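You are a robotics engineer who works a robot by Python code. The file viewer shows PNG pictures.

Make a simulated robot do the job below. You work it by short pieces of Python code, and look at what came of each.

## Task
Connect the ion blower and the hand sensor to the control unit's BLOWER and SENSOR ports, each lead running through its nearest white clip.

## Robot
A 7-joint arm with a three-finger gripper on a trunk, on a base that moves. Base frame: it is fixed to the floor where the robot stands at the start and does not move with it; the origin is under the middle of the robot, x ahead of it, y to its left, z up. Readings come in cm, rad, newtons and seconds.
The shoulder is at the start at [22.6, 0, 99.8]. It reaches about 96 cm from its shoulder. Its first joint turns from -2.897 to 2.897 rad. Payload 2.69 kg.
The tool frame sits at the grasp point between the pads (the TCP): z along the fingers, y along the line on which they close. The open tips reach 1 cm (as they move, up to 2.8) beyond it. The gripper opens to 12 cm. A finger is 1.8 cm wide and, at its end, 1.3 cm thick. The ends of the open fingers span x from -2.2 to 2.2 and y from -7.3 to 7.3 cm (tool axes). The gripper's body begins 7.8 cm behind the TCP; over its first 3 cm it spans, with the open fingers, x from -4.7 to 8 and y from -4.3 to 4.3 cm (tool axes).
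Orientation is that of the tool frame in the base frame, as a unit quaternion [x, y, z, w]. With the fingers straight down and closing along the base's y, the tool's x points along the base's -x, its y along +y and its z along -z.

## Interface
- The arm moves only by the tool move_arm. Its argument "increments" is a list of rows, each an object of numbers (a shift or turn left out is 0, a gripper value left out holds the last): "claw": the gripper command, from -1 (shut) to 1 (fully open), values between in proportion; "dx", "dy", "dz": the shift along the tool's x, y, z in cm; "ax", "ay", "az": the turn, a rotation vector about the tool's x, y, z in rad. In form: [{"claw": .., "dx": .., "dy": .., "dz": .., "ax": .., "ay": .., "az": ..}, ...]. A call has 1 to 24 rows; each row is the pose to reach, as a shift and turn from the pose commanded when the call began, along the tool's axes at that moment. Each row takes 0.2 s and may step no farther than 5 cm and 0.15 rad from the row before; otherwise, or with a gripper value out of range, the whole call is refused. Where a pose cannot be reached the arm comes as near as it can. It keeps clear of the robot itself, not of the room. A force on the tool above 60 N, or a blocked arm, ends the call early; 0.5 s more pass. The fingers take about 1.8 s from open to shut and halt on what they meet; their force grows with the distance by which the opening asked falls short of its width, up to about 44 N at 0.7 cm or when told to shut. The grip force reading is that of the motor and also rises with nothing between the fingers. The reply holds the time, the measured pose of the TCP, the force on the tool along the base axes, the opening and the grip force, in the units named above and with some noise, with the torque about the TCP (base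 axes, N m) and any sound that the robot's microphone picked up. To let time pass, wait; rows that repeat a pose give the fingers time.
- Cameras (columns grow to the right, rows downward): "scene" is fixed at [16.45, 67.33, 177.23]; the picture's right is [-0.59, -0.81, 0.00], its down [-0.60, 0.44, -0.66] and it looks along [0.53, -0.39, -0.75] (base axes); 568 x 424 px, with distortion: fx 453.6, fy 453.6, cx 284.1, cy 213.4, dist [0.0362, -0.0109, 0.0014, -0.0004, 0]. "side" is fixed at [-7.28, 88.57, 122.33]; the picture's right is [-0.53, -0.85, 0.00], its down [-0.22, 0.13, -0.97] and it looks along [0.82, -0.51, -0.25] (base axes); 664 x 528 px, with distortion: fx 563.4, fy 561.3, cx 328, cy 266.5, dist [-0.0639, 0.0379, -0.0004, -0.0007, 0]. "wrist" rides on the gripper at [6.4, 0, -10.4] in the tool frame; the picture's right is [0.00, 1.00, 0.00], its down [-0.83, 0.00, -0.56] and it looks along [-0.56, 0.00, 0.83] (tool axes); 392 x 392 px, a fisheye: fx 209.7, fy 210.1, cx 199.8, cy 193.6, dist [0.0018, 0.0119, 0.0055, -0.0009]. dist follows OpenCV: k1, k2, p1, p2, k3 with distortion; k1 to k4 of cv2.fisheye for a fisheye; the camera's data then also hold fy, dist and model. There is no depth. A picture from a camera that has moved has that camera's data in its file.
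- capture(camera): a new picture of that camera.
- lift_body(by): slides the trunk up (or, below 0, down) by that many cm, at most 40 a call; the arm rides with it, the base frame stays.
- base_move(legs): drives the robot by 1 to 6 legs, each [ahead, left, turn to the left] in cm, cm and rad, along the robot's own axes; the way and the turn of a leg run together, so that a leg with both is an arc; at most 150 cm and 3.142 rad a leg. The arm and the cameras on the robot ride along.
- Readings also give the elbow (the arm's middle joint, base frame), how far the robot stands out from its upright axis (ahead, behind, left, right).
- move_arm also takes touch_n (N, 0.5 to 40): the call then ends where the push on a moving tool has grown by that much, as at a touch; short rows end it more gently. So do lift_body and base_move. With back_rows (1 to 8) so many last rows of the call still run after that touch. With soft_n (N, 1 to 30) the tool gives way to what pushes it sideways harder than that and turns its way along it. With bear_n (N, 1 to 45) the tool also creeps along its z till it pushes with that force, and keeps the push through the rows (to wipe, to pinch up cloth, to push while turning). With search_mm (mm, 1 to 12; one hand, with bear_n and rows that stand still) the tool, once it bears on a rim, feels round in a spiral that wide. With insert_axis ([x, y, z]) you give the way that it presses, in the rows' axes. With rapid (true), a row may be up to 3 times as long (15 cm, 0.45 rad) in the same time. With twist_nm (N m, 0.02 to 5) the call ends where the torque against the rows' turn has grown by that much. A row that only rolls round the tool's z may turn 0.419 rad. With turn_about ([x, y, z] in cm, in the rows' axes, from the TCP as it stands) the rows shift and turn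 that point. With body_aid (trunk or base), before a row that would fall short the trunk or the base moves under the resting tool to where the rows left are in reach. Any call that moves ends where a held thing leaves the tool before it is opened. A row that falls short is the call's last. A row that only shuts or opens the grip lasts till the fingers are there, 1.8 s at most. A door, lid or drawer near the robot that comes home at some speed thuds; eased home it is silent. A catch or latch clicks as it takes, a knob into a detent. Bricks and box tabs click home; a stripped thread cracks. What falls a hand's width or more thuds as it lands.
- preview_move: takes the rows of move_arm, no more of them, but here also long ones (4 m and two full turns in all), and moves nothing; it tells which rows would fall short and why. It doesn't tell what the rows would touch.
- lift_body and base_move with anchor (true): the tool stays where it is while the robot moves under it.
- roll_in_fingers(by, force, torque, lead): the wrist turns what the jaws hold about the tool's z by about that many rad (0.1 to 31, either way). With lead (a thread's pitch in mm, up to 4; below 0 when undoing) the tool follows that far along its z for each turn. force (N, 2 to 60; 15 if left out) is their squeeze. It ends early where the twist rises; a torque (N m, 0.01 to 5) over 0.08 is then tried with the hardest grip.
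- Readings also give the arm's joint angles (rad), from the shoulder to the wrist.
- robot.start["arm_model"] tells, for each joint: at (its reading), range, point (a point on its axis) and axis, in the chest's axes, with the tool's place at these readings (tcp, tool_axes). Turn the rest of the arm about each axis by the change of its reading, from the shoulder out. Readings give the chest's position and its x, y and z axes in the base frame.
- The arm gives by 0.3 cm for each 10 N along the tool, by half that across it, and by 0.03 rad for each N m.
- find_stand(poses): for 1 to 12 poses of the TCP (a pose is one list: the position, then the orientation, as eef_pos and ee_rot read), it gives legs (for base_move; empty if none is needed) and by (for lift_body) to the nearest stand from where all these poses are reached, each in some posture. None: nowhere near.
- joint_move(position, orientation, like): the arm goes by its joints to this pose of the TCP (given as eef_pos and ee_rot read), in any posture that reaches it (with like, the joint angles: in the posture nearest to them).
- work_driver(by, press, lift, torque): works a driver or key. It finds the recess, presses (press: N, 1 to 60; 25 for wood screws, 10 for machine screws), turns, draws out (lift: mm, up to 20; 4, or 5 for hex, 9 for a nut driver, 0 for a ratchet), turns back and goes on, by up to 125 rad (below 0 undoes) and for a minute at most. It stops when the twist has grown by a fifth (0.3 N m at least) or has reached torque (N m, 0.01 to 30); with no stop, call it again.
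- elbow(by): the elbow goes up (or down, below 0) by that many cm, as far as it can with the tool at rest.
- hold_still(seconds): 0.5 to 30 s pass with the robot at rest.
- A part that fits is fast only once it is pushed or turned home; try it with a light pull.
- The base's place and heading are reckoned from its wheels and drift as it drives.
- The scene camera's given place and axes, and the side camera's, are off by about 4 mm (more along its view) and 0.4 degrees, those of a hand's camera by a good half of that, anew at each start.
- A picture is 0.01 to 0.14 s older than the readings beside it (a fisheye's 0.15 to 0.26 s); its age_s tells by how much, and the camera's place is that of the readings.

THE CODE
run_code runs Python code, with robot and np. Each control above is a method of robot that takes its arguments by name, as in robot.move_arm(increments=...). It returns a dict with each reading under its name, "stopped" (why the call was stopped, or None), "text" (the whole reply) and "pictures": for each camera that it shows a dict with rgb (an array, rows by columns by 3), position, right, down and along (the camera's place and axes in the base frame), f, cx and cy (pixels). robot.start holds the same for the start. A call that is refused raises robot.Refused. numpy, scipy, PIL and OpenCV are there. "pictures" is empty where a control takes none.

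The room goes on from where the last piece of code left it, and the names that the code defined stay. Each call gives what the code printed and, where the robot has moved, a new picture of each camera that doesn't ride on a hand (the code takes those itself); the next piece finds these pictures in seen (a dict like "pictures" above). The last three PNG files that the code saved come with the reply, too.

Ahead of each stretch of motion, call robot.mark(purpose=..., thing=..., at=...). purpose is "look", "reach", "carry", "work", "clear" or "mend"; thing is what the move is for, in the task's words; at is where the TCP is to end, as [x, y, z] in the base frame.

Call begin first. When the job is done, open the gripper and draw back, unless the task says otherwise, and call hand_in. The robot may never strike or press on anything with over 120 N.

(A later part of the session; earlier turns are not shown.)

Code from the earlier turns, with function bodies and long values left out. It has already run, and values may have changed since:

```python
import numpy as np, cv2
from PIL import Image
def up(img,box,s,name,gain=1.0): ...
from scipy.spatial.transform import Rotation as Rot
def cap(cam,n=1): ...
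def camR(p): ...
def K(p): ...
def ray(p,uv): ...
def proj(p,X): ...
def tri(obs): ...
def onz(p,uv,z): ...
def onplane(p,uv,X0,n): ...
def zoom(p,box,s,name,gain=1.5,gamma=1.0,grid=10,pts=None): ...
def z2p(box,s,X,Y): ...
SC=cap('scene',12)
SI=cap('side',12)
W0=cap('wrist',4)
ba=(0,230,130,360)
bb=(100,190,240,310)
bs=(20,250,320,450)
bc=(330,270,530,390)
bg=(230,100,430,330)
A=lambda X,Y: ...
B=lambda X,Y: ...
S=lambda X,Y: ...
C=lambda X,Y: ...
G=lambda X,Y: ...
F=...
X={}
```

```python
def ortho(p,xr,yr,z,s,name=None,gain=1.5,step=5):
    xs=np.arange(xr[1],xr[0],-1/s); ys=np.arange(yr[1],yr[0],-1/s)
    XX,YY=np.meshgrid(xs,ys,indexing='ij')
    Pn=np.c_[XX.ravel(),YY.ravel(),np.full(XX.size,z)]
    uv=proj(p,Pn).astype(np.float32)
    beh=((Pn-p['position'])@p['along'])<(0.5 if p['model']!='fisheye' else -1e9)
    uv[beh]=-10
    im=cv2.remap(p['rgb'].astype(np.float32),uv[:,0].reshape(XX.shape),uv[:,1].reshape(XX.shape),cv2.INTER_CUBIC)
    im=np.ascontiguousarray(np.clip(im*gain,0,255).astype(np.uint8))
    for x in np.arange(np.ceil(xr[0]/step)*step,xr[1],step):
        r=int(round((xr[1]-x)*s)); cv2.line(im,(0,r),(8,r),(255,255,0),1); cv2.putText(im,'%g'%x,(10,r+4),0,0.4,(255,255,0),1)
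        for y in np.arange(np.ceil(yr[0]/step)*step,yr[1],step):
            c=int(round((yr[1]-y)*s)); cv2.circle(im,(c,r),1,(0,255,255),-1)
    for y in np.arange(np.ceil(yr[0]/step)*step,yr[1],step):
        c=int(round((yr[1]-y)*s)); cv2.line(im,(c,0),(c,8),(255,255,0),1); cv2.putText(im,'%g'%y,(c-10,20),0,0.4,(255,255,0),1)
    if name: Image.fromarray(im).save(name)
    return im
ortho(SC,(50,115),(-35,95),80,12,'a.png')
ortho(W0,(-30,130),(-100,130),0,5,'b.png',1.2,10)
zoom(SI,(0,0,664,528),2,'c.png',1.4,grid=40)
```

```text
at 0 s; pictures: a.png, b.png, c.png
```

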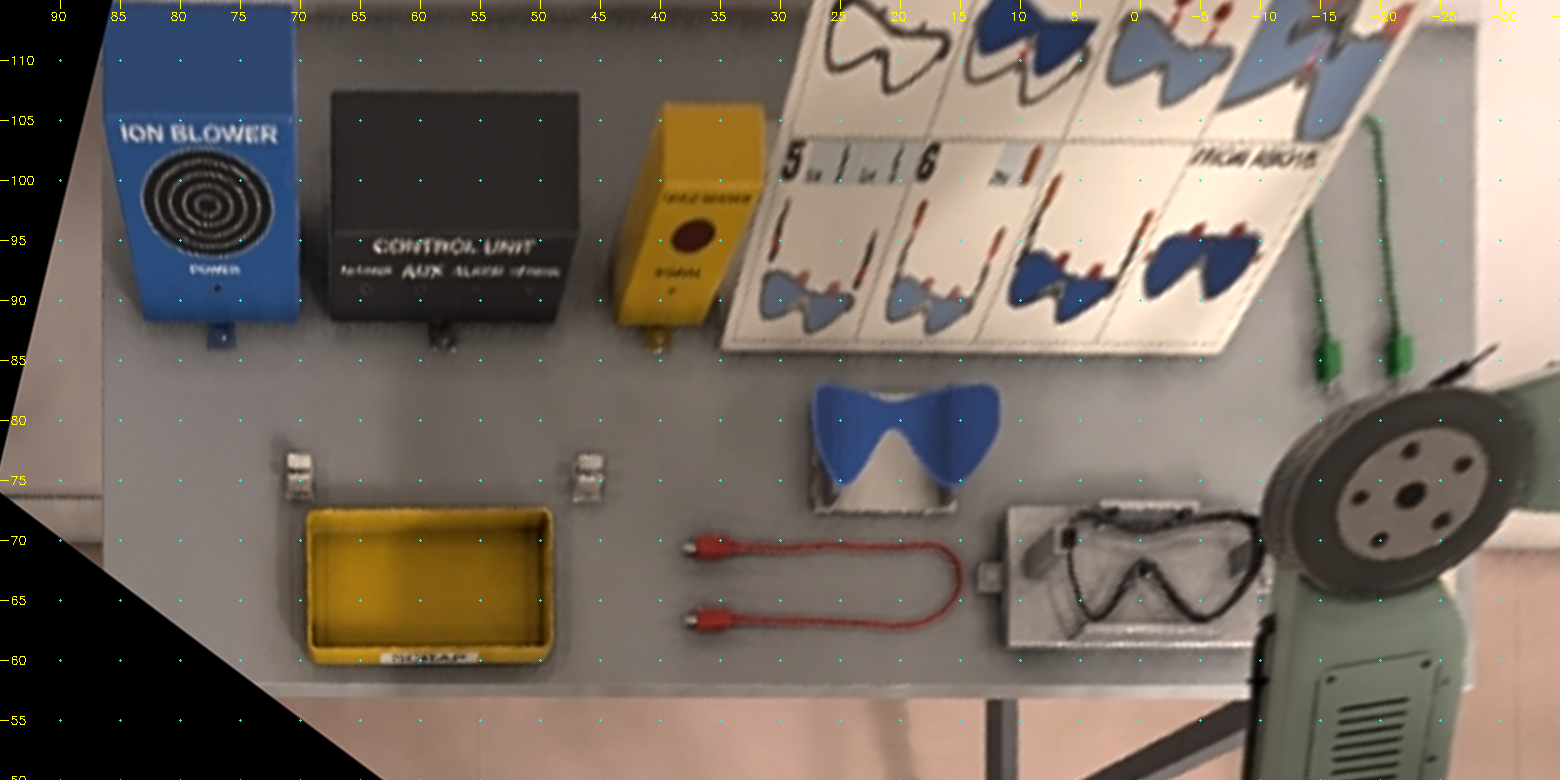

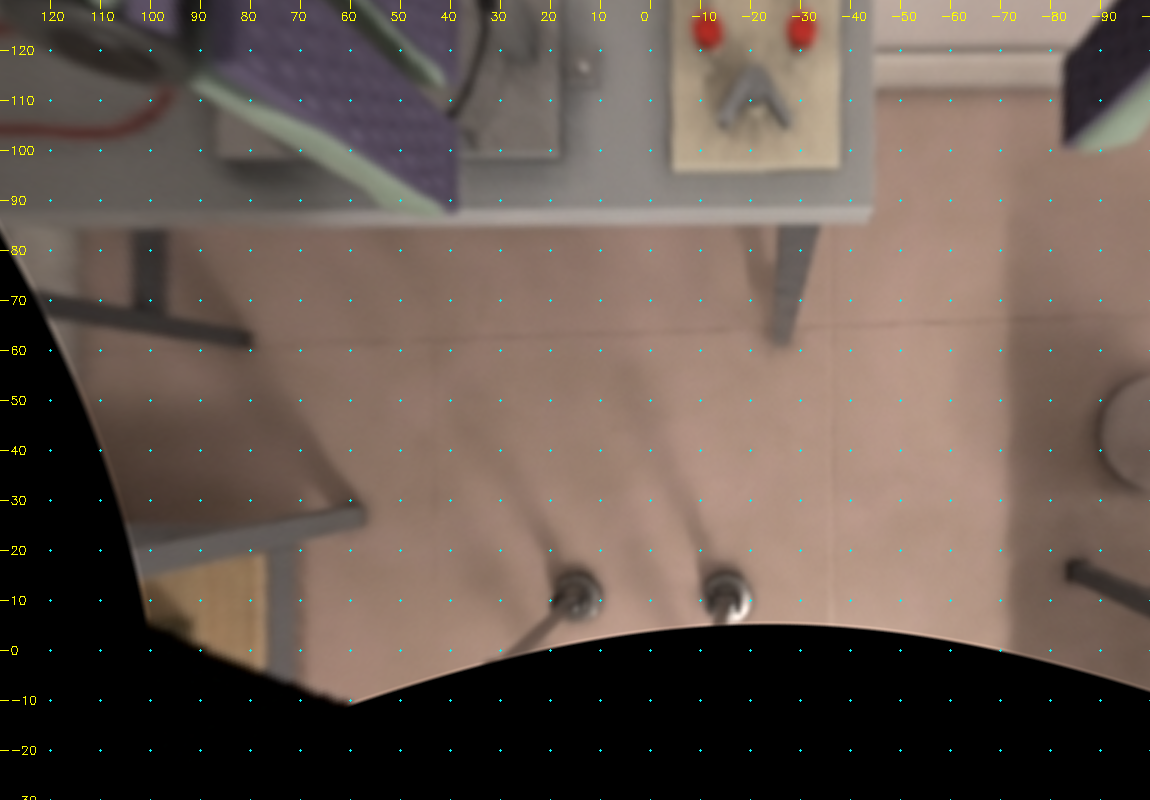

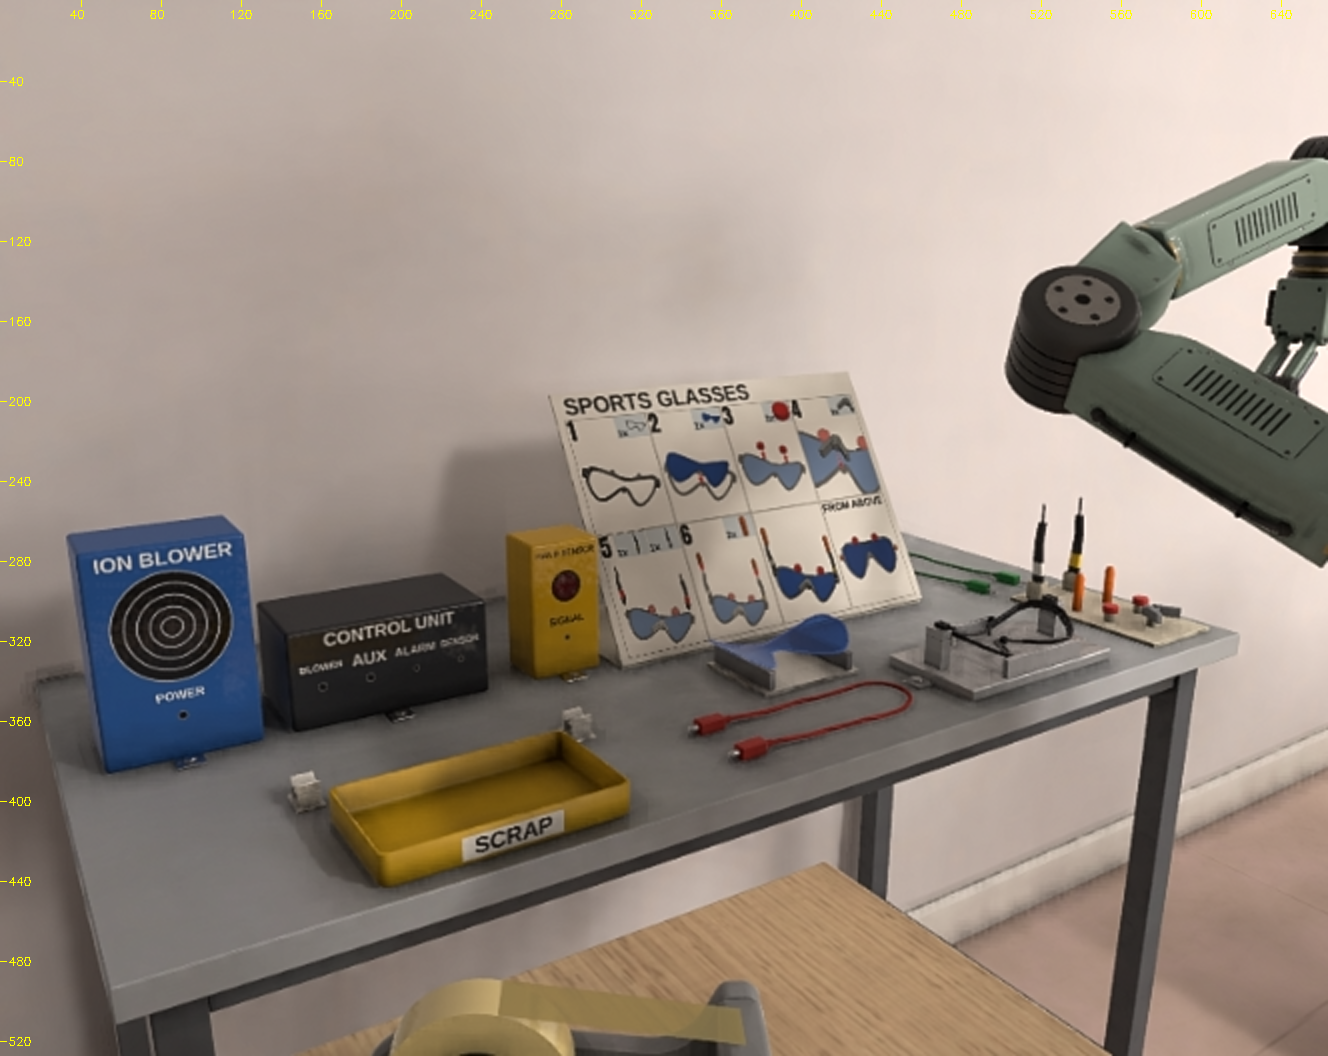

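```python
def Rt(psi,a=0,roll=0):
    psi=np.radians(psi);a=np.radians(a)
    z=np.array([np.sin(a)*np.cos(psi),np.sin(a)*np.sin(psi),-np.cos(a)])
    x=np.array([-np.cos(a)*np.cos(psi),-np.cos(a)*np.sin(psi),-np.sin(a)])
    R=np.stack([x,np.cross(z,x),z],1)
    if roll: R=Rot.from_rotvec(np.radians(roll)*np.array([np.cos(psi),np.sin(psi),0])).as_matrix()@R
    return R
Q=lambda R: Rot.from_matrix(R).as_quat()
poses=[list(p)+list(Q(R)) for p,R in [((69.2,34,82.5),Rt(90,15)),((85,76.5,85.5),Rt(0,15)),((85,64.6,85.5),Rt(0,0)),((86.5,-15,82.5),Rt(180,15)),((75,73.5,83),Rt(-90,0))]]
poses=[[float(x) for x in p] for p in poses]
print(robot.find_stand(poses=poses))
# side table corner
d=ray(SI,(411,431))
for z in (85,90,95,100): print(z,onz(SI,(411,431),z),onz(SI,(550,525),z),onz(SI,(160,525),z))
# board and temple arms
print('board tl',tri([(SC,(188,138)),(SI,(274,198))]))
print('board tr',tri([(SC,(321,85)),(SI,(424,186))]))
print('temple1',tri([(SC,G(836,256)),(SI,(521.5,252.5)),(W0,(220,269))]))
print('temple2',tri([(SC,G(920,208)),(SI,(540,249)),(W0,(185.3,268))]))
# fingers in the tool frame
def toolcam(p):
    q=dict(p); q['position']=np.array([6.4,0,-10.4]); 
    al=np.array([-0.555,0,0.8318]); q['along']=al; q['right']=np.array([0,1.,0]); q['down']=np.cross(al,q['right']); return q
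WT=toolcam(W0)
for uv in [(108.5,166.5),(113.5,189),(85,235),(70,213)]: print('single',onplane(WT,uv,(0,-6,0),(0,1,0)))
for uv in [(298,149.5),(292.5,174),(331,216),(343,191),(290,184),(284,203),(311,251),(326,231)]: print('pair',onplane(WT,uv,(0,6,0),(0,1,0)))
zoom(SI,(580,60,664,220),7,'a.png',1.6)
zoom(SC,(460,40,568,200),7,'b.png',1.6)
```

```text
{'stopped': None, 'text': 'legs: [[37.5, 22.5, 0.0]]\nby: -20.0', 'legs': [[37.5, 22.5, 0.0]], 'by': -20.0, 'pictures': {}}
85 [39.72 47.26 85.  ] [19.46 47.   85.  ] [39.2  78.51 85.  ]
90 [33.42 52.8  90.  ] [15.88 52.57 90.  ] [32.97 79.85 90.  ]
95 [27.13 58.33 95.  ] [12.29 58.13 95.  ] [26.75 81.2  95.  ]
100 [ 20.83  63.86 100.  ] [  8.71  63.7  100.  ] [ 20.52  82.55 100.  ]
board tl (array([101.5 ,  34.39, 105.83]), [array([-0.9, -0. ]), array([1. , 0.1])])
board tr (array([ 99.66,  -6.4 , 106.18]), [array([-0.7, -0.1]), array([0.8, 0. ])])
temple1 (array([ 78.08, -18.42,  91.65]), [array([ 0.7, -1.5]), array([-0.3,  1. ]), array([ 1. , -0.9])])
temple2 (array([ 78.02, -25.24,  91.68]), [array([ 0.6, -0.9]), array([-0.1,  1. ]), array([0.9, 0.1])])
single [ 0.76 -6.    1.26]
single [-0.97 -6.    1.22]
single [-0.79 -6.   -3.51]
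single [ 0.98 -6.   -3.89]
pair [2.15 6.   0.81]
pair [0.43 6.   0.82]
pair [ 0.94  6.   -4.06]
pair [ 2.37  6.   -4.17]
pair [-0.33  6.    0.83]
pair [-2.    6.    0.98]
pair [-1.7   6.   -3.82]
pair [ 0.12  6.   -4.18]
at 0 s; pictures: scene, side, a.png, b.png
```

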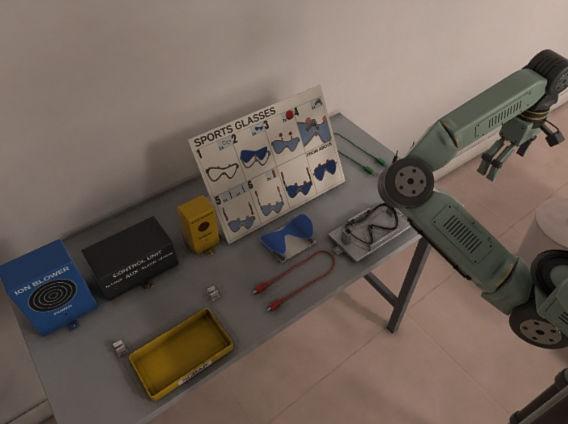

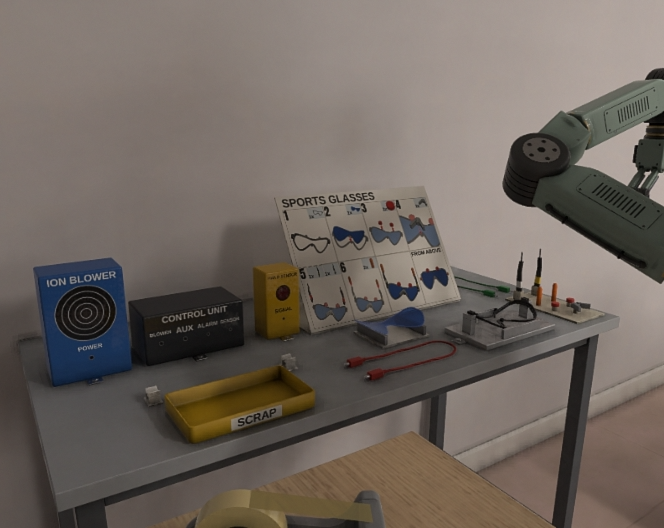

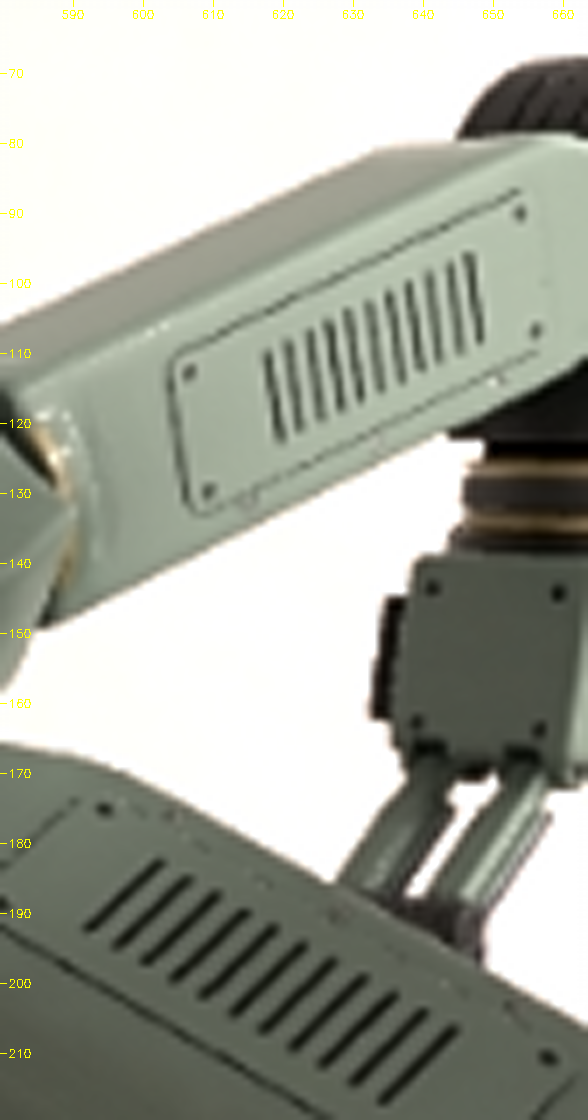

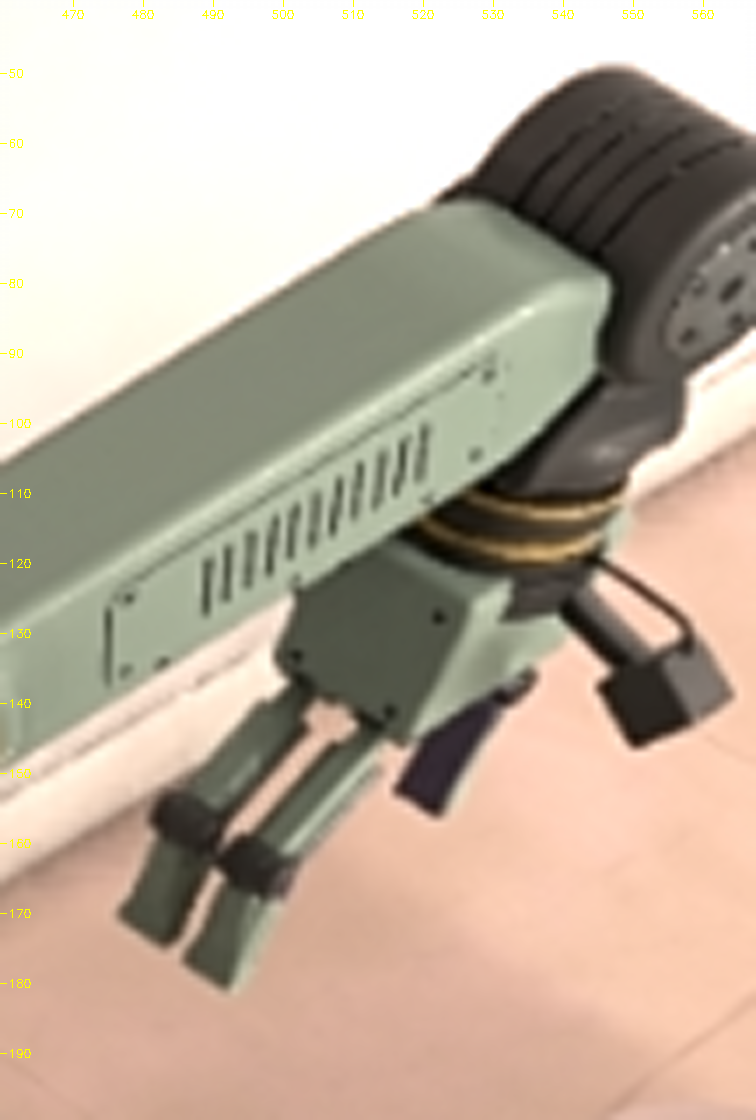

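```python
from scipy.optimize import least_squares
AM=robot.start['arm_model']
q0=np.array(AM['at']);PT=np.array(AM['point']);AX=np.array(AM['axis']);AX/=np.linalg.norm(AX,axis=1,keepdims=True);RG=np.array(AM['range'])
T0p=np.array(AM['tcp']);T0R=np.array(AM['tool_axes']).T
def fk(q,chest,full=False):
    R=np.eye(3);t=np.zeros(3);pts=[]
    for i in range(7):
        pts.append(R@PT[i]+t+chest)
        Ri=Rot.from_rotvec(AX[i]*(q[i]-q0[i])).as_matrix()
        t=R@(PT[i]-Ri@PT[i])+t; R=R@Ri
    p=R@T0p+t+chest
    return (p,R@T0R,np.array(pts)) if full else (p,R@T0R)
def ik(p,R,chest,qi,w=0.02):
    qi=np.clip(qi,RG[:,0]+1e-3,RG[:,1]-1e-3)
    def f(q):
        pp,RR=fk(q,chest)
        return np.r_[pp-p,30*Rot.from_matrix(RR@R.T).as_rotvec(),w*(q-qi)]
    s=least_squares(f,qi,bounds=(RG[:,0],RG[:,1]))
    return s.x,np.linalg.norm(s.fun[:6])
keys=[('redA',(69.2,34,82.5),Rt(90,15)),('power',(85,76.5,85.5),Rt(0,15)),('blower',(85,64.6,85.5),Rt(0,0)),('clipL',(75,73.5,83),Rt(-90,0)),('clipL2',(75,66.5,83),Rt(90,0)),('signal',(85,40,85.5),Rt(0,15)),('green',(86.5,-15,82.5),Rt(180,15))]
for base in [(20,19),(25,19),(30,19),(37,20)]:
    ch=np.array([base[0]+12.6,base[1],99.85]); q=q0.copy(); print(base)
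    for n,p,R in keys:
        q,e=ik(np.array(p),R,ch,q); pts=fk(q,ch,True)[2]
        print('  ',n,q,round(e,2),'elbow',pts[3],'d',round(np.linalg.norm(pts[5]-pts[1]),1))
for n,p,R in keys: print(n,robot.find_stand(poses=[[float(x) for x in list(p)+list(Q(R))]])['text'].replace('\n',' '))
```

```text
(20, 19)
   redA [-1.6   1.67  1.4   2.53  1.53  1.79  0.65] 0.0 elbow [ 45.09  54.84 104.06] d 28.6
   power [-1.65  1.78  1.65  1.49  1.57  1.19  3.  ] 12.33 elbow [ 43.38  54.41 107.22] d 57.8
   blower [-1.51  1.67  1.46  1.49  1.57  1.67  3.  ] 6.92 elbow [ 48.13  54.53 103.79] d 57.7
   clipL [-1.61  2.16  2.57  1.43  2.86 -0.71  3.  ] 20.28 elbow [ 43.29  50.55 117.54] d 58.9
   clipL2 [-1.59  2.16  2.13  1.48  0.87  1.17  2.  ] 0.0 elbow [ 45.12  49.94 118.43] d 57.9
   signal [-1.58  2.16  1.7   2.07  1.19  0.96  2.73] 0.0 elbow [ 45.8   49.13 119.62] d 42.8
   green [ 0.12  2.16  2.31  1.35  0.51  1.28 -0.95] 0.0 elbow [ 73.26  12.79 118.02] d 60.7
(25, 19)
   redA [-1.66  1.54  1.33  2.57  1.5   1.94  0.68] 2.56 elbow [47.74 55.18 99.72] d 27.2
   power [-1.76  1.79  1.64  1.59  1.57  1.19  3.  ] 12.41 elbow [ 44.52  54.2  107.62] d 55.5
   blower [-1.63  1.65  1.42  1.61  1.57  1.7   3.  ] 6.64 elbow [ 49.02  55.   103.1 ] d 55.0
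   clipL [-1.68  2.16  2.57  1.44  2.86 -0.75  3.  ] 20.65 elbow [ 46.17  50.53 117.54] d 58.9
   clipL2 [-1.75  2.16  2.04  1.6   0.93  1.17  2.  ] 0.0 elbow [ 45.28  49.81 118.67] d 55.2
   signal [-1.75  2.14  1.6   2.21  1.23  0.98  2.72] 0.0 elbow [ 45.75  49.59 119.08] d 38.6
   green [ 0.01  2.16  2.13  1.54  0.63  1.24 -1.12] 0.0 elbow [ 78.45  15.58 118.43] d 56.6
(30, 19)
   redA [-1.75  1.49  1.28  2.57  1.43  2.01  0.75] 6.04 elbow [49.51 55.   98.1 ] d 27.2
   power [-1.87  1.81  1.63  1.69  1.57  1.18  3.  ] 12.77 elbow [ 45.76  53.53 108.2 ] d 53.1
   blower [-1.74  1.62  1.39  1.72  1.57  1.74  3.  ] 6.69 elbow [ 49.91  54.99 102.32] d 52.2
   clipL [-1.75  2.16  2.57  1.43  2.86 -0.81  3.  ] 21.29 elbow [ 48.99  50.35 117.54] d 58.9
   clipL2 [-1.9   2.16  1.97  1.7   0.98  1.17  2.02] 0.0 elbow [ 45.8   49.03 118.84] d 52.9
   signal [-1.92  2.1   1.51  2.34  1.25  1.01  2.73] 0.0 elbow [ 45.39  49.37 118.14] d 34.7
   green [-0.05  2.16  2.01  1.7   0.7   1.2  -1.27] 0.0 elbow [ 83.41  17.29 118.74] d 52.8
(37, 20)
   redA [-1.95  1.51  1.22  2.57  1.3   2.01  0.92] 10.93 elbow [49.24 54.65 98.78] d 27.2
   power [-2.02  1.84  1.62  1.83  1.57  1.17  3.  ] 13.23 elbow [ 47.59  52.85 109.09] d 49.5
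   blower [-1.89  1.57  1.33  1.88  1.57  1.82  3.  ] 6.74 elbow [ 51.39  55.23 100.49] d 48.1
   clipL [-1.84  2.16  2.57  1.43  2.86 -0.88  3.  ] 22.68 elbow [ 52.92  50.85 117.54] d 58.9
   clipL2 [-1.94  2.16  2.57  1.78  2.86 -0.47  0.28] 22.0 elbow [ 49.9   50.03 117.54] d 50.9
   signal [-2.16  2.05  1.4   2.51  1.24  1.04  2.78] 0.0 elbow [ 44.77  48.18 117.01] d 29.0
   green [-0.06  2.16  1.91  1.87  0.76  1.14 -1.47] 0.0 elbow [ 90.24  18.37 119.02] d 48.4
redA legs: [] by: 0.0
power legs: [[37.5, 22.5, 0.0]] by: 0.0
blower legs: [[30.0, 22.5, 0.0]] by: 0.0
clipL legs: [[30.0, 22.5, 0.0]] by: 0.0
clipL2 legs: [[15.0, 22.5, 0.0]] by: 0.0
signal legs: [[7.5, 15.0, 0.0]] by: 0.0
green legs: [[15.0, 0.0, 0.0]] by: 0.0
at 0 s; pictures: scene, side
```

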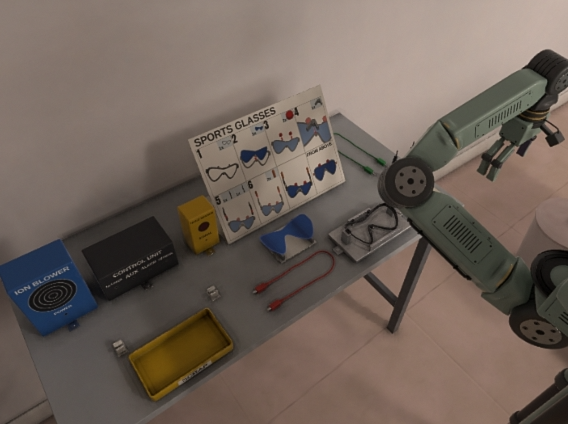

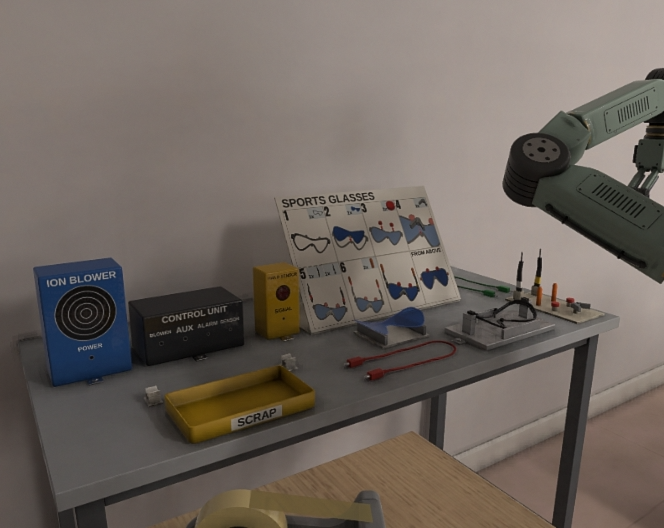

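```python
def ik2(p,R,chest,qi,w=0.3):
    mid=RG.mean(1);half=(RG[:,1]-RG[:,0])/2
    qi=np.clip(qi,RG[:,0]+1e-3,RG[:,1]-1e-3)
    def f(q):
        pp,RR=fk(q,chest)
        return np.r_[5*(pp-p),150*Rot.from_matrix(RR@R.T).as_rotvec(),w*((q-mid)/half)**4]
    s=least_squares(f,qi,bounds=(RG[:,0],RG[:,1]))
    return s.x,np.linalg.norm(s.fun[:6])/5
keys=[('redA hover',(69.2,30,100),Rt(90,15)),('redA',(69.2,34,82.5),Rt(90,15)),('mid',(72,55,100),Rt(45,15)),('power',(85,76.5,85.5),Rt(0,15)),('blower',(85,64.6,85.5),Rt(0,0)),('clipL',(75,73.5,83),Rt(-90,0)),('clipL0',(75,70,83),Rt(0,0)),('clipL2',(75,66.5,83),Rt(90,0)),('sensor',(85,51.4,85.5),Rt(0,0)),('signal',(85,40,85.5),Rt(0,15)),('clipR',(75,42.5,83),Rt(90,0)),('clipR0',(75,46,83),Rt(0,0)),('clipR-',(75,49.5,83),Rt(-90,0)),('gm',(80,0,110),Rt(-90,15)),('green',(86.5,-15,82.5),Rt(180,15))]
for base in [(18,19),(22,19),(26,19)]:
    ch=np.array([base[0]+12.6,base[1],99.85]); q=np.array([-1.6,1.67,1.4,2.4,1.53-np.pi,-1.79,0.65-np.pi]); print(base)
    for n,p,R in keys:
        q,e=ik2(np.array(p),R,ch,q); pts=fk(q,ch,True)[2]
        print('  %-10s'%n,q,round(e,2),'elbow',pts[3],'d',round(np.linalg.norm(pts[5]-pts[1]),1))
```

```text
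(18, 19)
  redA hover [-1.52  2.03  1.01  2.26 -2.11 -1.86 -2.45] 0.0 elbow [ 45.1   50.32 117.39] d 37.0
  redA       [-1.57  1.83  1.47  2.47 -1.65 -1.64 -2.47] 0.0 elbow [ 44.23  53.73 109.3 ] d 30.4
  mid        [-1.88  1.86  1.15  1.9  -1.78 -1.69 -0.89] 0.0 elbow [ 33.43  52.55 111.34] d 47.6
  power      [-1.35  1.63  1.39  0.75 -1.63 -1.52  0.6 ] 0.0 elbow [ 51.72  53.31 102.65] d 69.6
  blower     [-1.38  1.75  1.58  1.15 -1.74 -1.63  0.23] 0.0 elbow [ 50.82  53.12 106.17] d 64.3
  clipL      [-1.57  1.71  1.6   1.12 -1.71 -1.61  2.02] 0.0 elbow [ 44.18  54.67 104.73] d 64.8
  clipL0     [-1.62  1.72  1.59  1.28 -1.72 -1.6   0.34] 0.0 elbow [ 42.23  54.75 105.12] d 61.9
  clipL2     [-1.66  1.72  1.57  1.43 -1.72 -1.59 -1.34] 0.0 elbow [ 40.82  54.76 105.35] d 59.0
  sensor     [-1.43  1.76  1.52  1.58 -1.76 -1.61 -0.15] 0.0 elbow [ 48.97  53.51 106.78] d 55.7
  signal     [-1.51  1.66  1.4   2.01 -1.59 -1.46 -0.52] 0.0 elbow [ 46.15  54.56 103.5 ] d 44.5
  clipR      [-1.66  1.74  1.48  2.09 -1.76 -1.56 -2.01] 0.0 elbow [ 40.94  54.61 106.21] d 42.2
  clipR0     [-1.69  1.73  1.49  2.02 -1.75 -1.57 -0.34] 0.0 elbow [ 39.89  54.64 106.  ] d 44.2
  clipR-     [-1.71  1.73  1.51  1.94 -1.75 -1.57  1.33] 0.0 elbow [ 39.21  54.64 105.92] d 46.5
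  gm         [-0.6   1.93  0.98  1.7  -2.12 -1.81  0.22] 0.0 elbow [ 69.46  35.36 114.28] d 52.9
  green      [-0.05  1.71  1.62  1.26 -1.96 -1.66  1.93] 0.0 elbow [ 76.41  17.34 104.69] d 62.4
(22, 19)
  redA hover [-1.64  2.03  0.92  2.36 -2.18 -1.85 -2.45] 0.0 elbow [ 45.26  50.51 117.62] d 34.0
  redA       [-1.67  1.83  1.43  2.57 -1.67 -1.64 -2.47] 0.39 elbow [ 44.67  53.87 109.49] d 27.2
  mid        [-1.99  1.85  1.11  1.98 -1.82 -1.69 -0.86] 0.0 elbow [ 33.45  51.51 111.14] d 45.4
  power      [-1.5   1.63  1.41  0.93 -1.67 -1.51  0.56] 0.0 elbow [ 50.72  54.55 102.59] d 67.5
  blower     [-1.5   1.75  1.56  1.3  -1.75 -1.63  0.2 ] 0.0 elbow [ 50.5   54.08 106.42] d 61.6
  clipL      [-1.68  1.71  1.59  1.24 -1.71 -1.6   2.02] 0.0 elbow [ 44.08  54.81 104.95] d 62.8
  clipL0     [-1.74  1.72  1.58  1.39 -1.72 -1.59  0.34] 0.0 elbow [ 42.26  54.69 105.29] d 59.7
  clipL2     [-1.77  1.73  1.56  1.53 -1.73 -1.58 -1.33] 0.0 elbow [ 40.89  54.54 105.49] d 56.8
  sensor     [-1.55  1.76  1.5   1.71 -1.77 -1.61 -0.17] 0.0 elbow [ 49.01  54.21 106.92] d 52.6
  signal     [-1.62  1.66  1.38  2.13 -1.61 -1.46 -0.53] 0.0 elbow [ 46.31  54.95 103.55] d 41.1
  clipR      [-1.77  1.74  1.46  2.2  -1.77 -1.56 -2.  ] 0.0 elbow [ 40.86  54.4  106.28] d 39.0
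  clipR0     [-1.8   1.73  1.47  2.12 -1.76 -1.57 -0.33] 0.0 elbow [ 39.81  54.32 106.06] d 41.2
  clipR-     [-1.82  1.73  1.49  2.04 -1.75 -1.57  1.34] 0.0 elbow [ 39.15  54.23 105.99] d 43.6
  gm         [-0.63  1.92  0.92  1.81 -2.16 -1.8   0.12] 0.0 elbow [ 72.91  36.34 114.22] d 50.0
  green      [-0.1   1.71  1.59  1.43 -1.96 -1.64  1.81] 0.0 elbow [ 80.46  19.06 104.66] d 59.1
(26, 19)
  redA hover [-1.77  2.02  0.81  2.45 -2.26 -1.84 -2.43] 0.0 elbow [ 44.89  50.2  117.78] d 31.2
  redA       [-1.76  1.94  1.44  2.57 -1.77 -1.54 -2.39] 3.26 elbow [ 45.91  52.44 113.39] d 27.2
  mid        [-2.11  1.83  1.08  2.05 -1.85 -1.69 -0.82] 0.0 elbow [ 33.56  50.03 110.81] d 43.5
  power      [-1.62  1.63  1.42  1.07 -1.69 -1.51  0.54] 0.0 elbow [ 50.36  55.03 102.58] d 65.5
  blower     [-1.62  1.76  1.55  1.43 -1.75 -1.62  0.19] 0.0 elbow [ 50.36  54.5  106.6 ] d 59.1
  clipL      [-1.79  1.72  1.58  1.33 -1.72 -1.6   2.03] 0.0 elbow [ 44.25  54.53 105.1 ] d 60.9
  clipL0     [-1.84  1.73  1.57  1.49 -1.73 -1.59  0.36] 0.0 elbow [ 42.48  54.22 105.43] d 57.8
  clipL2     [-1.88  1.73  1.55  1.62 -1.73 -1.58 -1.31] 0.0 elbow [ 41.11  53.92 105.6 ] d 54.8
  sensor     [-1.66  1.76  1.48  1.83 -1.78 -1.61 -0.18] 0.0 elbow [ 49.02  54.46 107.01] d 49.6
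  signal     [-1.73  1.65  1.36  2.24 -1.63 -1.46 -0.53] 0.0 elbow [ 46.3   54.91 103.54] d 37.8
  clipR      [-1.9   1.74  1.44  2.3  -1.78 -1.56 -1.98] 0.0 elbow [ 40.62  53.69 106.3 ] d 36.0
  clipR0     [-1.92  1.73  1.45  2.22 -1.77 -1.56 -0.3 ] 0.0 elbow [ 39.62  53.49 106.09] d 38.3
  clipR-     [-1.94  1.73  1.47  2.14 -1.76 -1.57  1.37] 0.0 elbow [ 39.04  53.34 106.02] d 40.9
  gm         [-0.65  1.92  0.86  1.91 -2.21 -1.79  0.02] 0.0 elbow [ 76.53  36.96 114.2 ] d 47.3
  green      [-0.13  1.7   1.56  1.57 -1.96 -1.61  1.69] 0.0 elbow [ 84.45  20.23 104.51] d 55.9
at 0 s; pictures: none, as the robot has not moved
```

```python
ch=np.array([19.5+12.6,20,99.85])
for hp,hR in [((69.2,29,100),Rt(90,15)),((69.2,29,104),Rt(90,25))]:
    qh,e=ik2(np.array(hp),hR,ch,np.array([-1.52,2.03,1.01,2.26,-2.11,-1.86,-2.45])); print(qh,e)
    pa=fk(q0,ch)[0]; pb=np.array(hp)
    for t in np.linspace(0,1,11):
        p,R,pts=fk(q0+(qh-q0)*t,ch,True)
        u=(pb-pa)/np.linalg.norm(pb-pa); s=np.clip((p-pa)@u,0,np.linalg.norm(pb-pa))
        print('  ',p,R[:,2],'dev',round(np.linalg.norm(p-pa-s*u),1),'elbow',pts[3])
```

```text
[-1.51  2.04  0.97  2.31 -2.16 -1.86 -2.52] 0.00020664037194399585
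   [ 70.15  -2.69 105.8 ] [-0. -0. -1.] dev 0.0 elbow [ 73.45  30.24 114.72]
   [ 63.43  -6.86 107.72] [-0.33 -0.3  -0.9 ] dev 8.1 elbow [ 72.01  33.55 115.03]
   [ 59.18 -10.74 113.89] [-0.53 -0.58 -0.61] dev 15.8 elbow [ 70.22  36.68 115.34]
   [ 59.91 -13.55 122.11] [-0.52 -0.82 -0.24] dev 22.1 elbow [ 68.11  39.57 115.65]
   [ 66.13 -14.16 129.06] [-0.27 -0.96  0.08] dev 26.2 elbow [ 65.7   42.19 115.95]
   [ 75.9  -11.58 131.67] [ 0.15 -0.96  0.22] dev 27.9 elbow [ 63.03  44.53 116.26]
   [ 85.48  -5.5  128.51] [ 0.57 -0.82  0.12] dev 27.5 elbow [ 60.13  46.54 116.56]
   [ 90.83   3.3  120.51] [ 0.81 -0.55 -0.19] dev 25.9 elbow [ 57.04  48.22 116.87]
   [ 89.41  13.12 110.68] [ 0.78 -0.23 -0.58] dev 21.1 elbow [ 53.8   49.53 117.17]
   [ 81.3   22.09 102.83] [ 0.47  0.06 -0.88] dev 12.0 elbow [ 50.45  50.47 117.47]
   [ 69.2  29.  100. ] [ 0.    0.26 -0.97] dev 0.0 elbow [ 47.04  51.04 117.76]
[-1.44  2.14  0.93  2.26 -2.16 -1.99 -2.55] 0.00030768673359018425
   [ 70.15  -2.69 105.8 ] [-0. -0. -1.] dev 0.0 elbow [ 73.45  30.24 114.72]
   [ 63.24  -7.39 108.13] [-0.32 -0.31 -0.9 ] dev 8.7 elbow [ 71.95  33.28 115.38]
   [ 58.84 -11.68 114.73] [-0.52 -0.6  -0.61] dev 17.0 elbow [ 70.15  36.11 116.04]
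   [ 59.52 -14.8  123.33] [-0.5  -0.83 -0.23] dev 23.8 elbow [ 68.08  38.71 116.69]
   [ 65.79 -15.65 130.54] [-0.24 -0.97  0.09] dev 28.3 elbow [ 65.77  41.05 117.34]
   [ 75.66 -13.22 133.28] [ 0.18 -0.96  0.22] dev 29.9 elbow [ 63.24  43.09 117.97]
   [ 85.32  -7.16 130.18] [ 0.6  -0.79  0.11] dev 29.1 elbow [ 60.54  44.84 118.6 ]
   [ 90.69   1.86 122.33] [ 0.84 -0.49 -0.2 ] dev 26.6 elbow [ 57.71  46.27 119.22]
   [ 89.21  12.13 112.88] [ 0.8  -0.14 -0.58] dev 21.0 elbow [ 54.77  47.36 119.84]
   [ 81.07  21.66 105.77] [ 0.48  0.19 -0.86] dev 11.7 elbow [ 51.77  48.13 120.44]
   [ 69.2  29.  104. ] [ 0.    0.42 -0.91] dev 0.0 elbow [ 48.75  48.56 121.04]
at 0 s; pictures: none, as the robot has not moved
```

```python
L=lambda v:[float(x) for x in v]
qh,e=ik2(np.array((69.2,29,99.)),Rt(90,15),np.array([19.5+12.6,20,99.85]),np.array([-1.52,2.03,1.01,2.26,-2.11,-1.86,-2.45]))
print(qh,e)
robot.mark(purpose="reach",thing="red lead's plug",at=[69.2,33.7,82.5])
try:
    r=robot.joint_move(position=[69.2-19.5-0.24,29-20+0.26,99.],orientation=L(Q(Rt(90,15))),like=L(qh))
    print(r['text'])
except robot.Refused as ex: print('refused',ex)
```

```text
[-1.5   2.02  0.99  2.33 -2.14 -1.84 -2.53] 0.00020230788646142427
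refused it found no way there; nothing moved
at 0 s; pictures: scene, side
```

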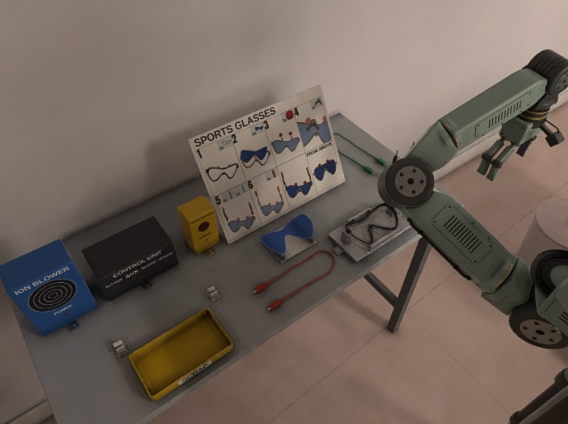

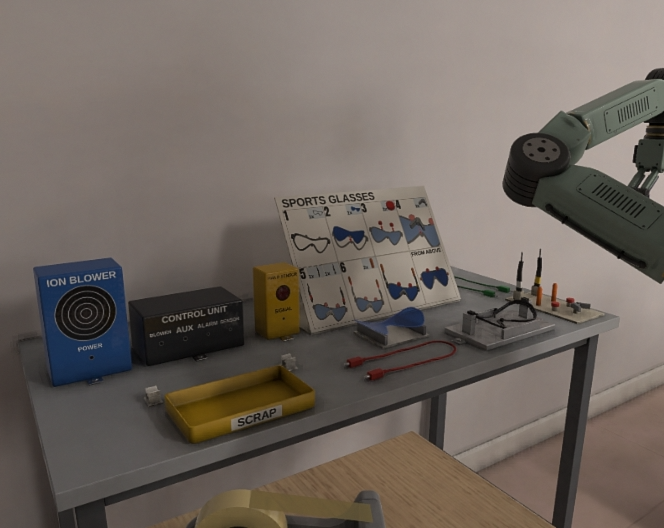

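```python
from scipy.optimize import minimize
ch0=np.array([12.6,0.02,99.85])
def devs(qa,qb,ch):
    ps=np.array([fk(qa+(qb-qa)*t,ch)[0] for t in np.linspace(0,1,13)])
    pa,pb=ps[0],ps[-1];Ln=np.linalg.norm(pb-pa);u=(pb-pa)/Ln
    s=np.clip((ps-pa)@u,0,Ln)
    return np.linalg.norm(ps-pa-s[:,None]*u,axis=1),ps
for q6 in (-0.6,-0.9,-1.2,-1.5):
    def cost(q):
        d,ps=devs(q0,q,ch0)
        return np.linalg.norm(q-q0)+np.linalg.norm(qh-q)+0.5*np.sum(np.maximum(d-18.5,0)**2)+50*max(q[5]-q6,0)**2+0.5*max(100-ps[-1,2],0)**2
    s=minimize(cost,q0+(qh-q0)*(q0[5]-q6)/(q0[5]-qh[5]),bounds=[(a+.05,b-.05) for a,b in RG])
    d,ps=devs(q0,s.x,ch0);p,R,pts=fk(s.x,ch0,True)
    print(q6,s.x,round(s.fun,2),round(np.linalg.norm(qh-q0),2),d.max().round(1),p,R[:,2],pts[3])
```

```text
-0.6 [-1.24  1.99  1.19  2.36 -1.08 -0.6  -1.24] 6.4 6.38 18.5 [ 70.37 -15.92 107.98] [ 0.76 -0.56 -0.33] [ 36.11  29.59 115.73]
-0.9 [-1.34  2.    1.22  2.41 -1.3  -0.9  -1.53] 6.42 6.38 18.5 [ 69.41  -6.53 100.  ] [ 0.76 -0.26 -0.6 ] [ 33.17  30.7  115.85]
-1.2 [-1.48  2.09  1.15  2.49 -1.27 -1.2  -1.69] 6.47 6.38 18.5 [66.7   3.33 99.99] [ 0.78  0.14 -0.61] [ 28.66  30.05 119.1 ]
-1.5 [-1.28  2.11  1.33  2.52 -0.95 -1.49 -1.57] 6.68 6.38 18.6 [68.91  4.81 99.98] [ 0.83  0.35 -0.43] [ 34.49  28.18 119.19]
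at 0 s; pictures: none, as the robot has not moved
```

```python
q6=-1.1
s=minimize(cost,q0+(qh-q0)*(q0[5]-q6)/(q0[5]-qh[5]),bounds=[(a+.08,b-.08) for a,b in RG])
qm=s.x; p,R=fk(qm,ch0); print(qm,p,devs(q0,qm,ch0)[0].max())
try:
    r=robot.joint_move(position=L(p),orientation=L(Q(R)),like=L(qm))
    print(r['text'])
except robot.Refused as ex: print('refused',ex)
```

```text
[-1.44  2.06  1.16  2.47 -1.28 -1.1  -1.64] [67.63 -0.05 99.99] 18.521651078798385
time: 4.5
eef_pos: [67.61, 0.08, 99.89]
ee_rot: [-0.115, 0.891, -0.056, 0.435]
wrist_force: [0.9, 0.2, 0.3]
wrist_torque: [0.0, 0.0, 0.01]
grip_width: 11.98
gripper_force: 0.1
joint angles: [-1.405, 1.983, 1.155, 2.478, -1.255, -1.175, -1.62]
elbow: [31.16, 31.38, 115.74]
trunk travel left (down, up): [-57.5, 3.8]
robot x, y, heading: [-0.24, 0.26, 0.003]
stands out: [70.1, 30.6, 38.5, 30.6]
chest position: [12.5, -0.1, 100.01]
chest axes: [[1.0, 0.0, 0.0], [0.0, 1.0, 0.0], [0.0, 0.0, 1.0]]
at 4 s; pictures: scene, side
```

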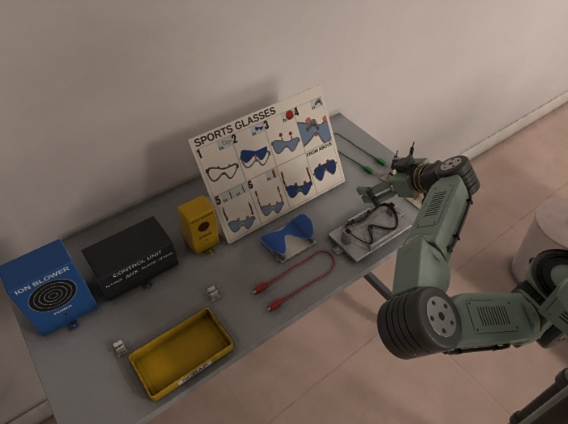

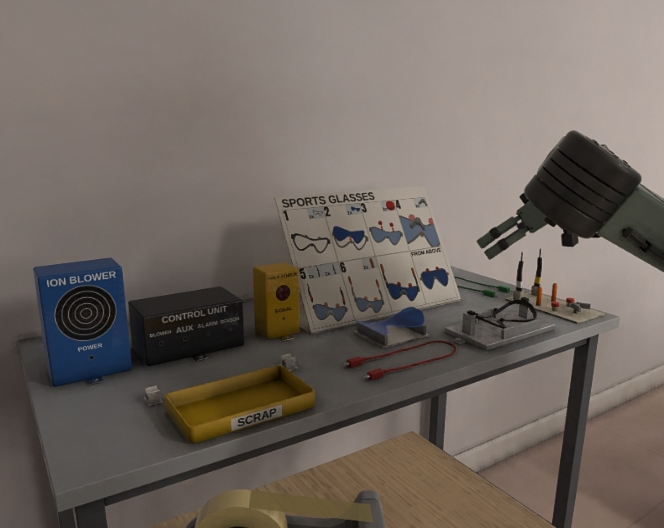

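```python
CMD=[p.copy(),R.copy()]
def cap(cam,n=1):
    ims=[];ps=[];Rs=[]
    for i in range(n):
        p=robot.capture(camera=cam)['pictures'][cam]; ims.append(p['rgb'].astype(np.float32)); ps.append(p['position']);Rs.append(camR(p))
    p=dict(p); p['rgb']=np.mean(ims,0); p['position']=np.mean(ps,0); p['sd']=np.std(ps,0)
    Rm=Rot.from_matrix(Rs).mean().as_matrix(); p['right'],p['down'],p['along']=Rm.T
    p['rsd']=np.std((Rot.from_matrix(Rs)*Rot.from_matrix(Rm).inv()).as_rotvec(),0)
    return p
W1=cap('wrist',12); print(W1['position'],W1['sd'],W1['rsd']*1000)
print('cam in tool',R.T@(W1['position']-p),'\n',np.round(R.T@camR(W1),4).tolist())
W0b=W0
SC1=cap('scene',6);SI1=cap('side',6)
zoom(W1,(0,0,392,392),3,'a.png',1.3,grid=20)
zoom(SC1,(330,130,490,250),8,'b.png',1.6)
zoom(SI1,(460,170,620,290),8,'c.png',1.6)
```

```text
[ 55.66  -1.67 101.47] [0. 0. 0.] [0. 0. 0.]
cam in tool [  6.42  -0.04 -10.34] 
 [[0.0079, -0.8305, -0.557], [1.0, 0.0061, 0.0051], [-0.0009, -0.557, 0.8305]]
at 4 s; pictures: a.png, b.png, c.png
```

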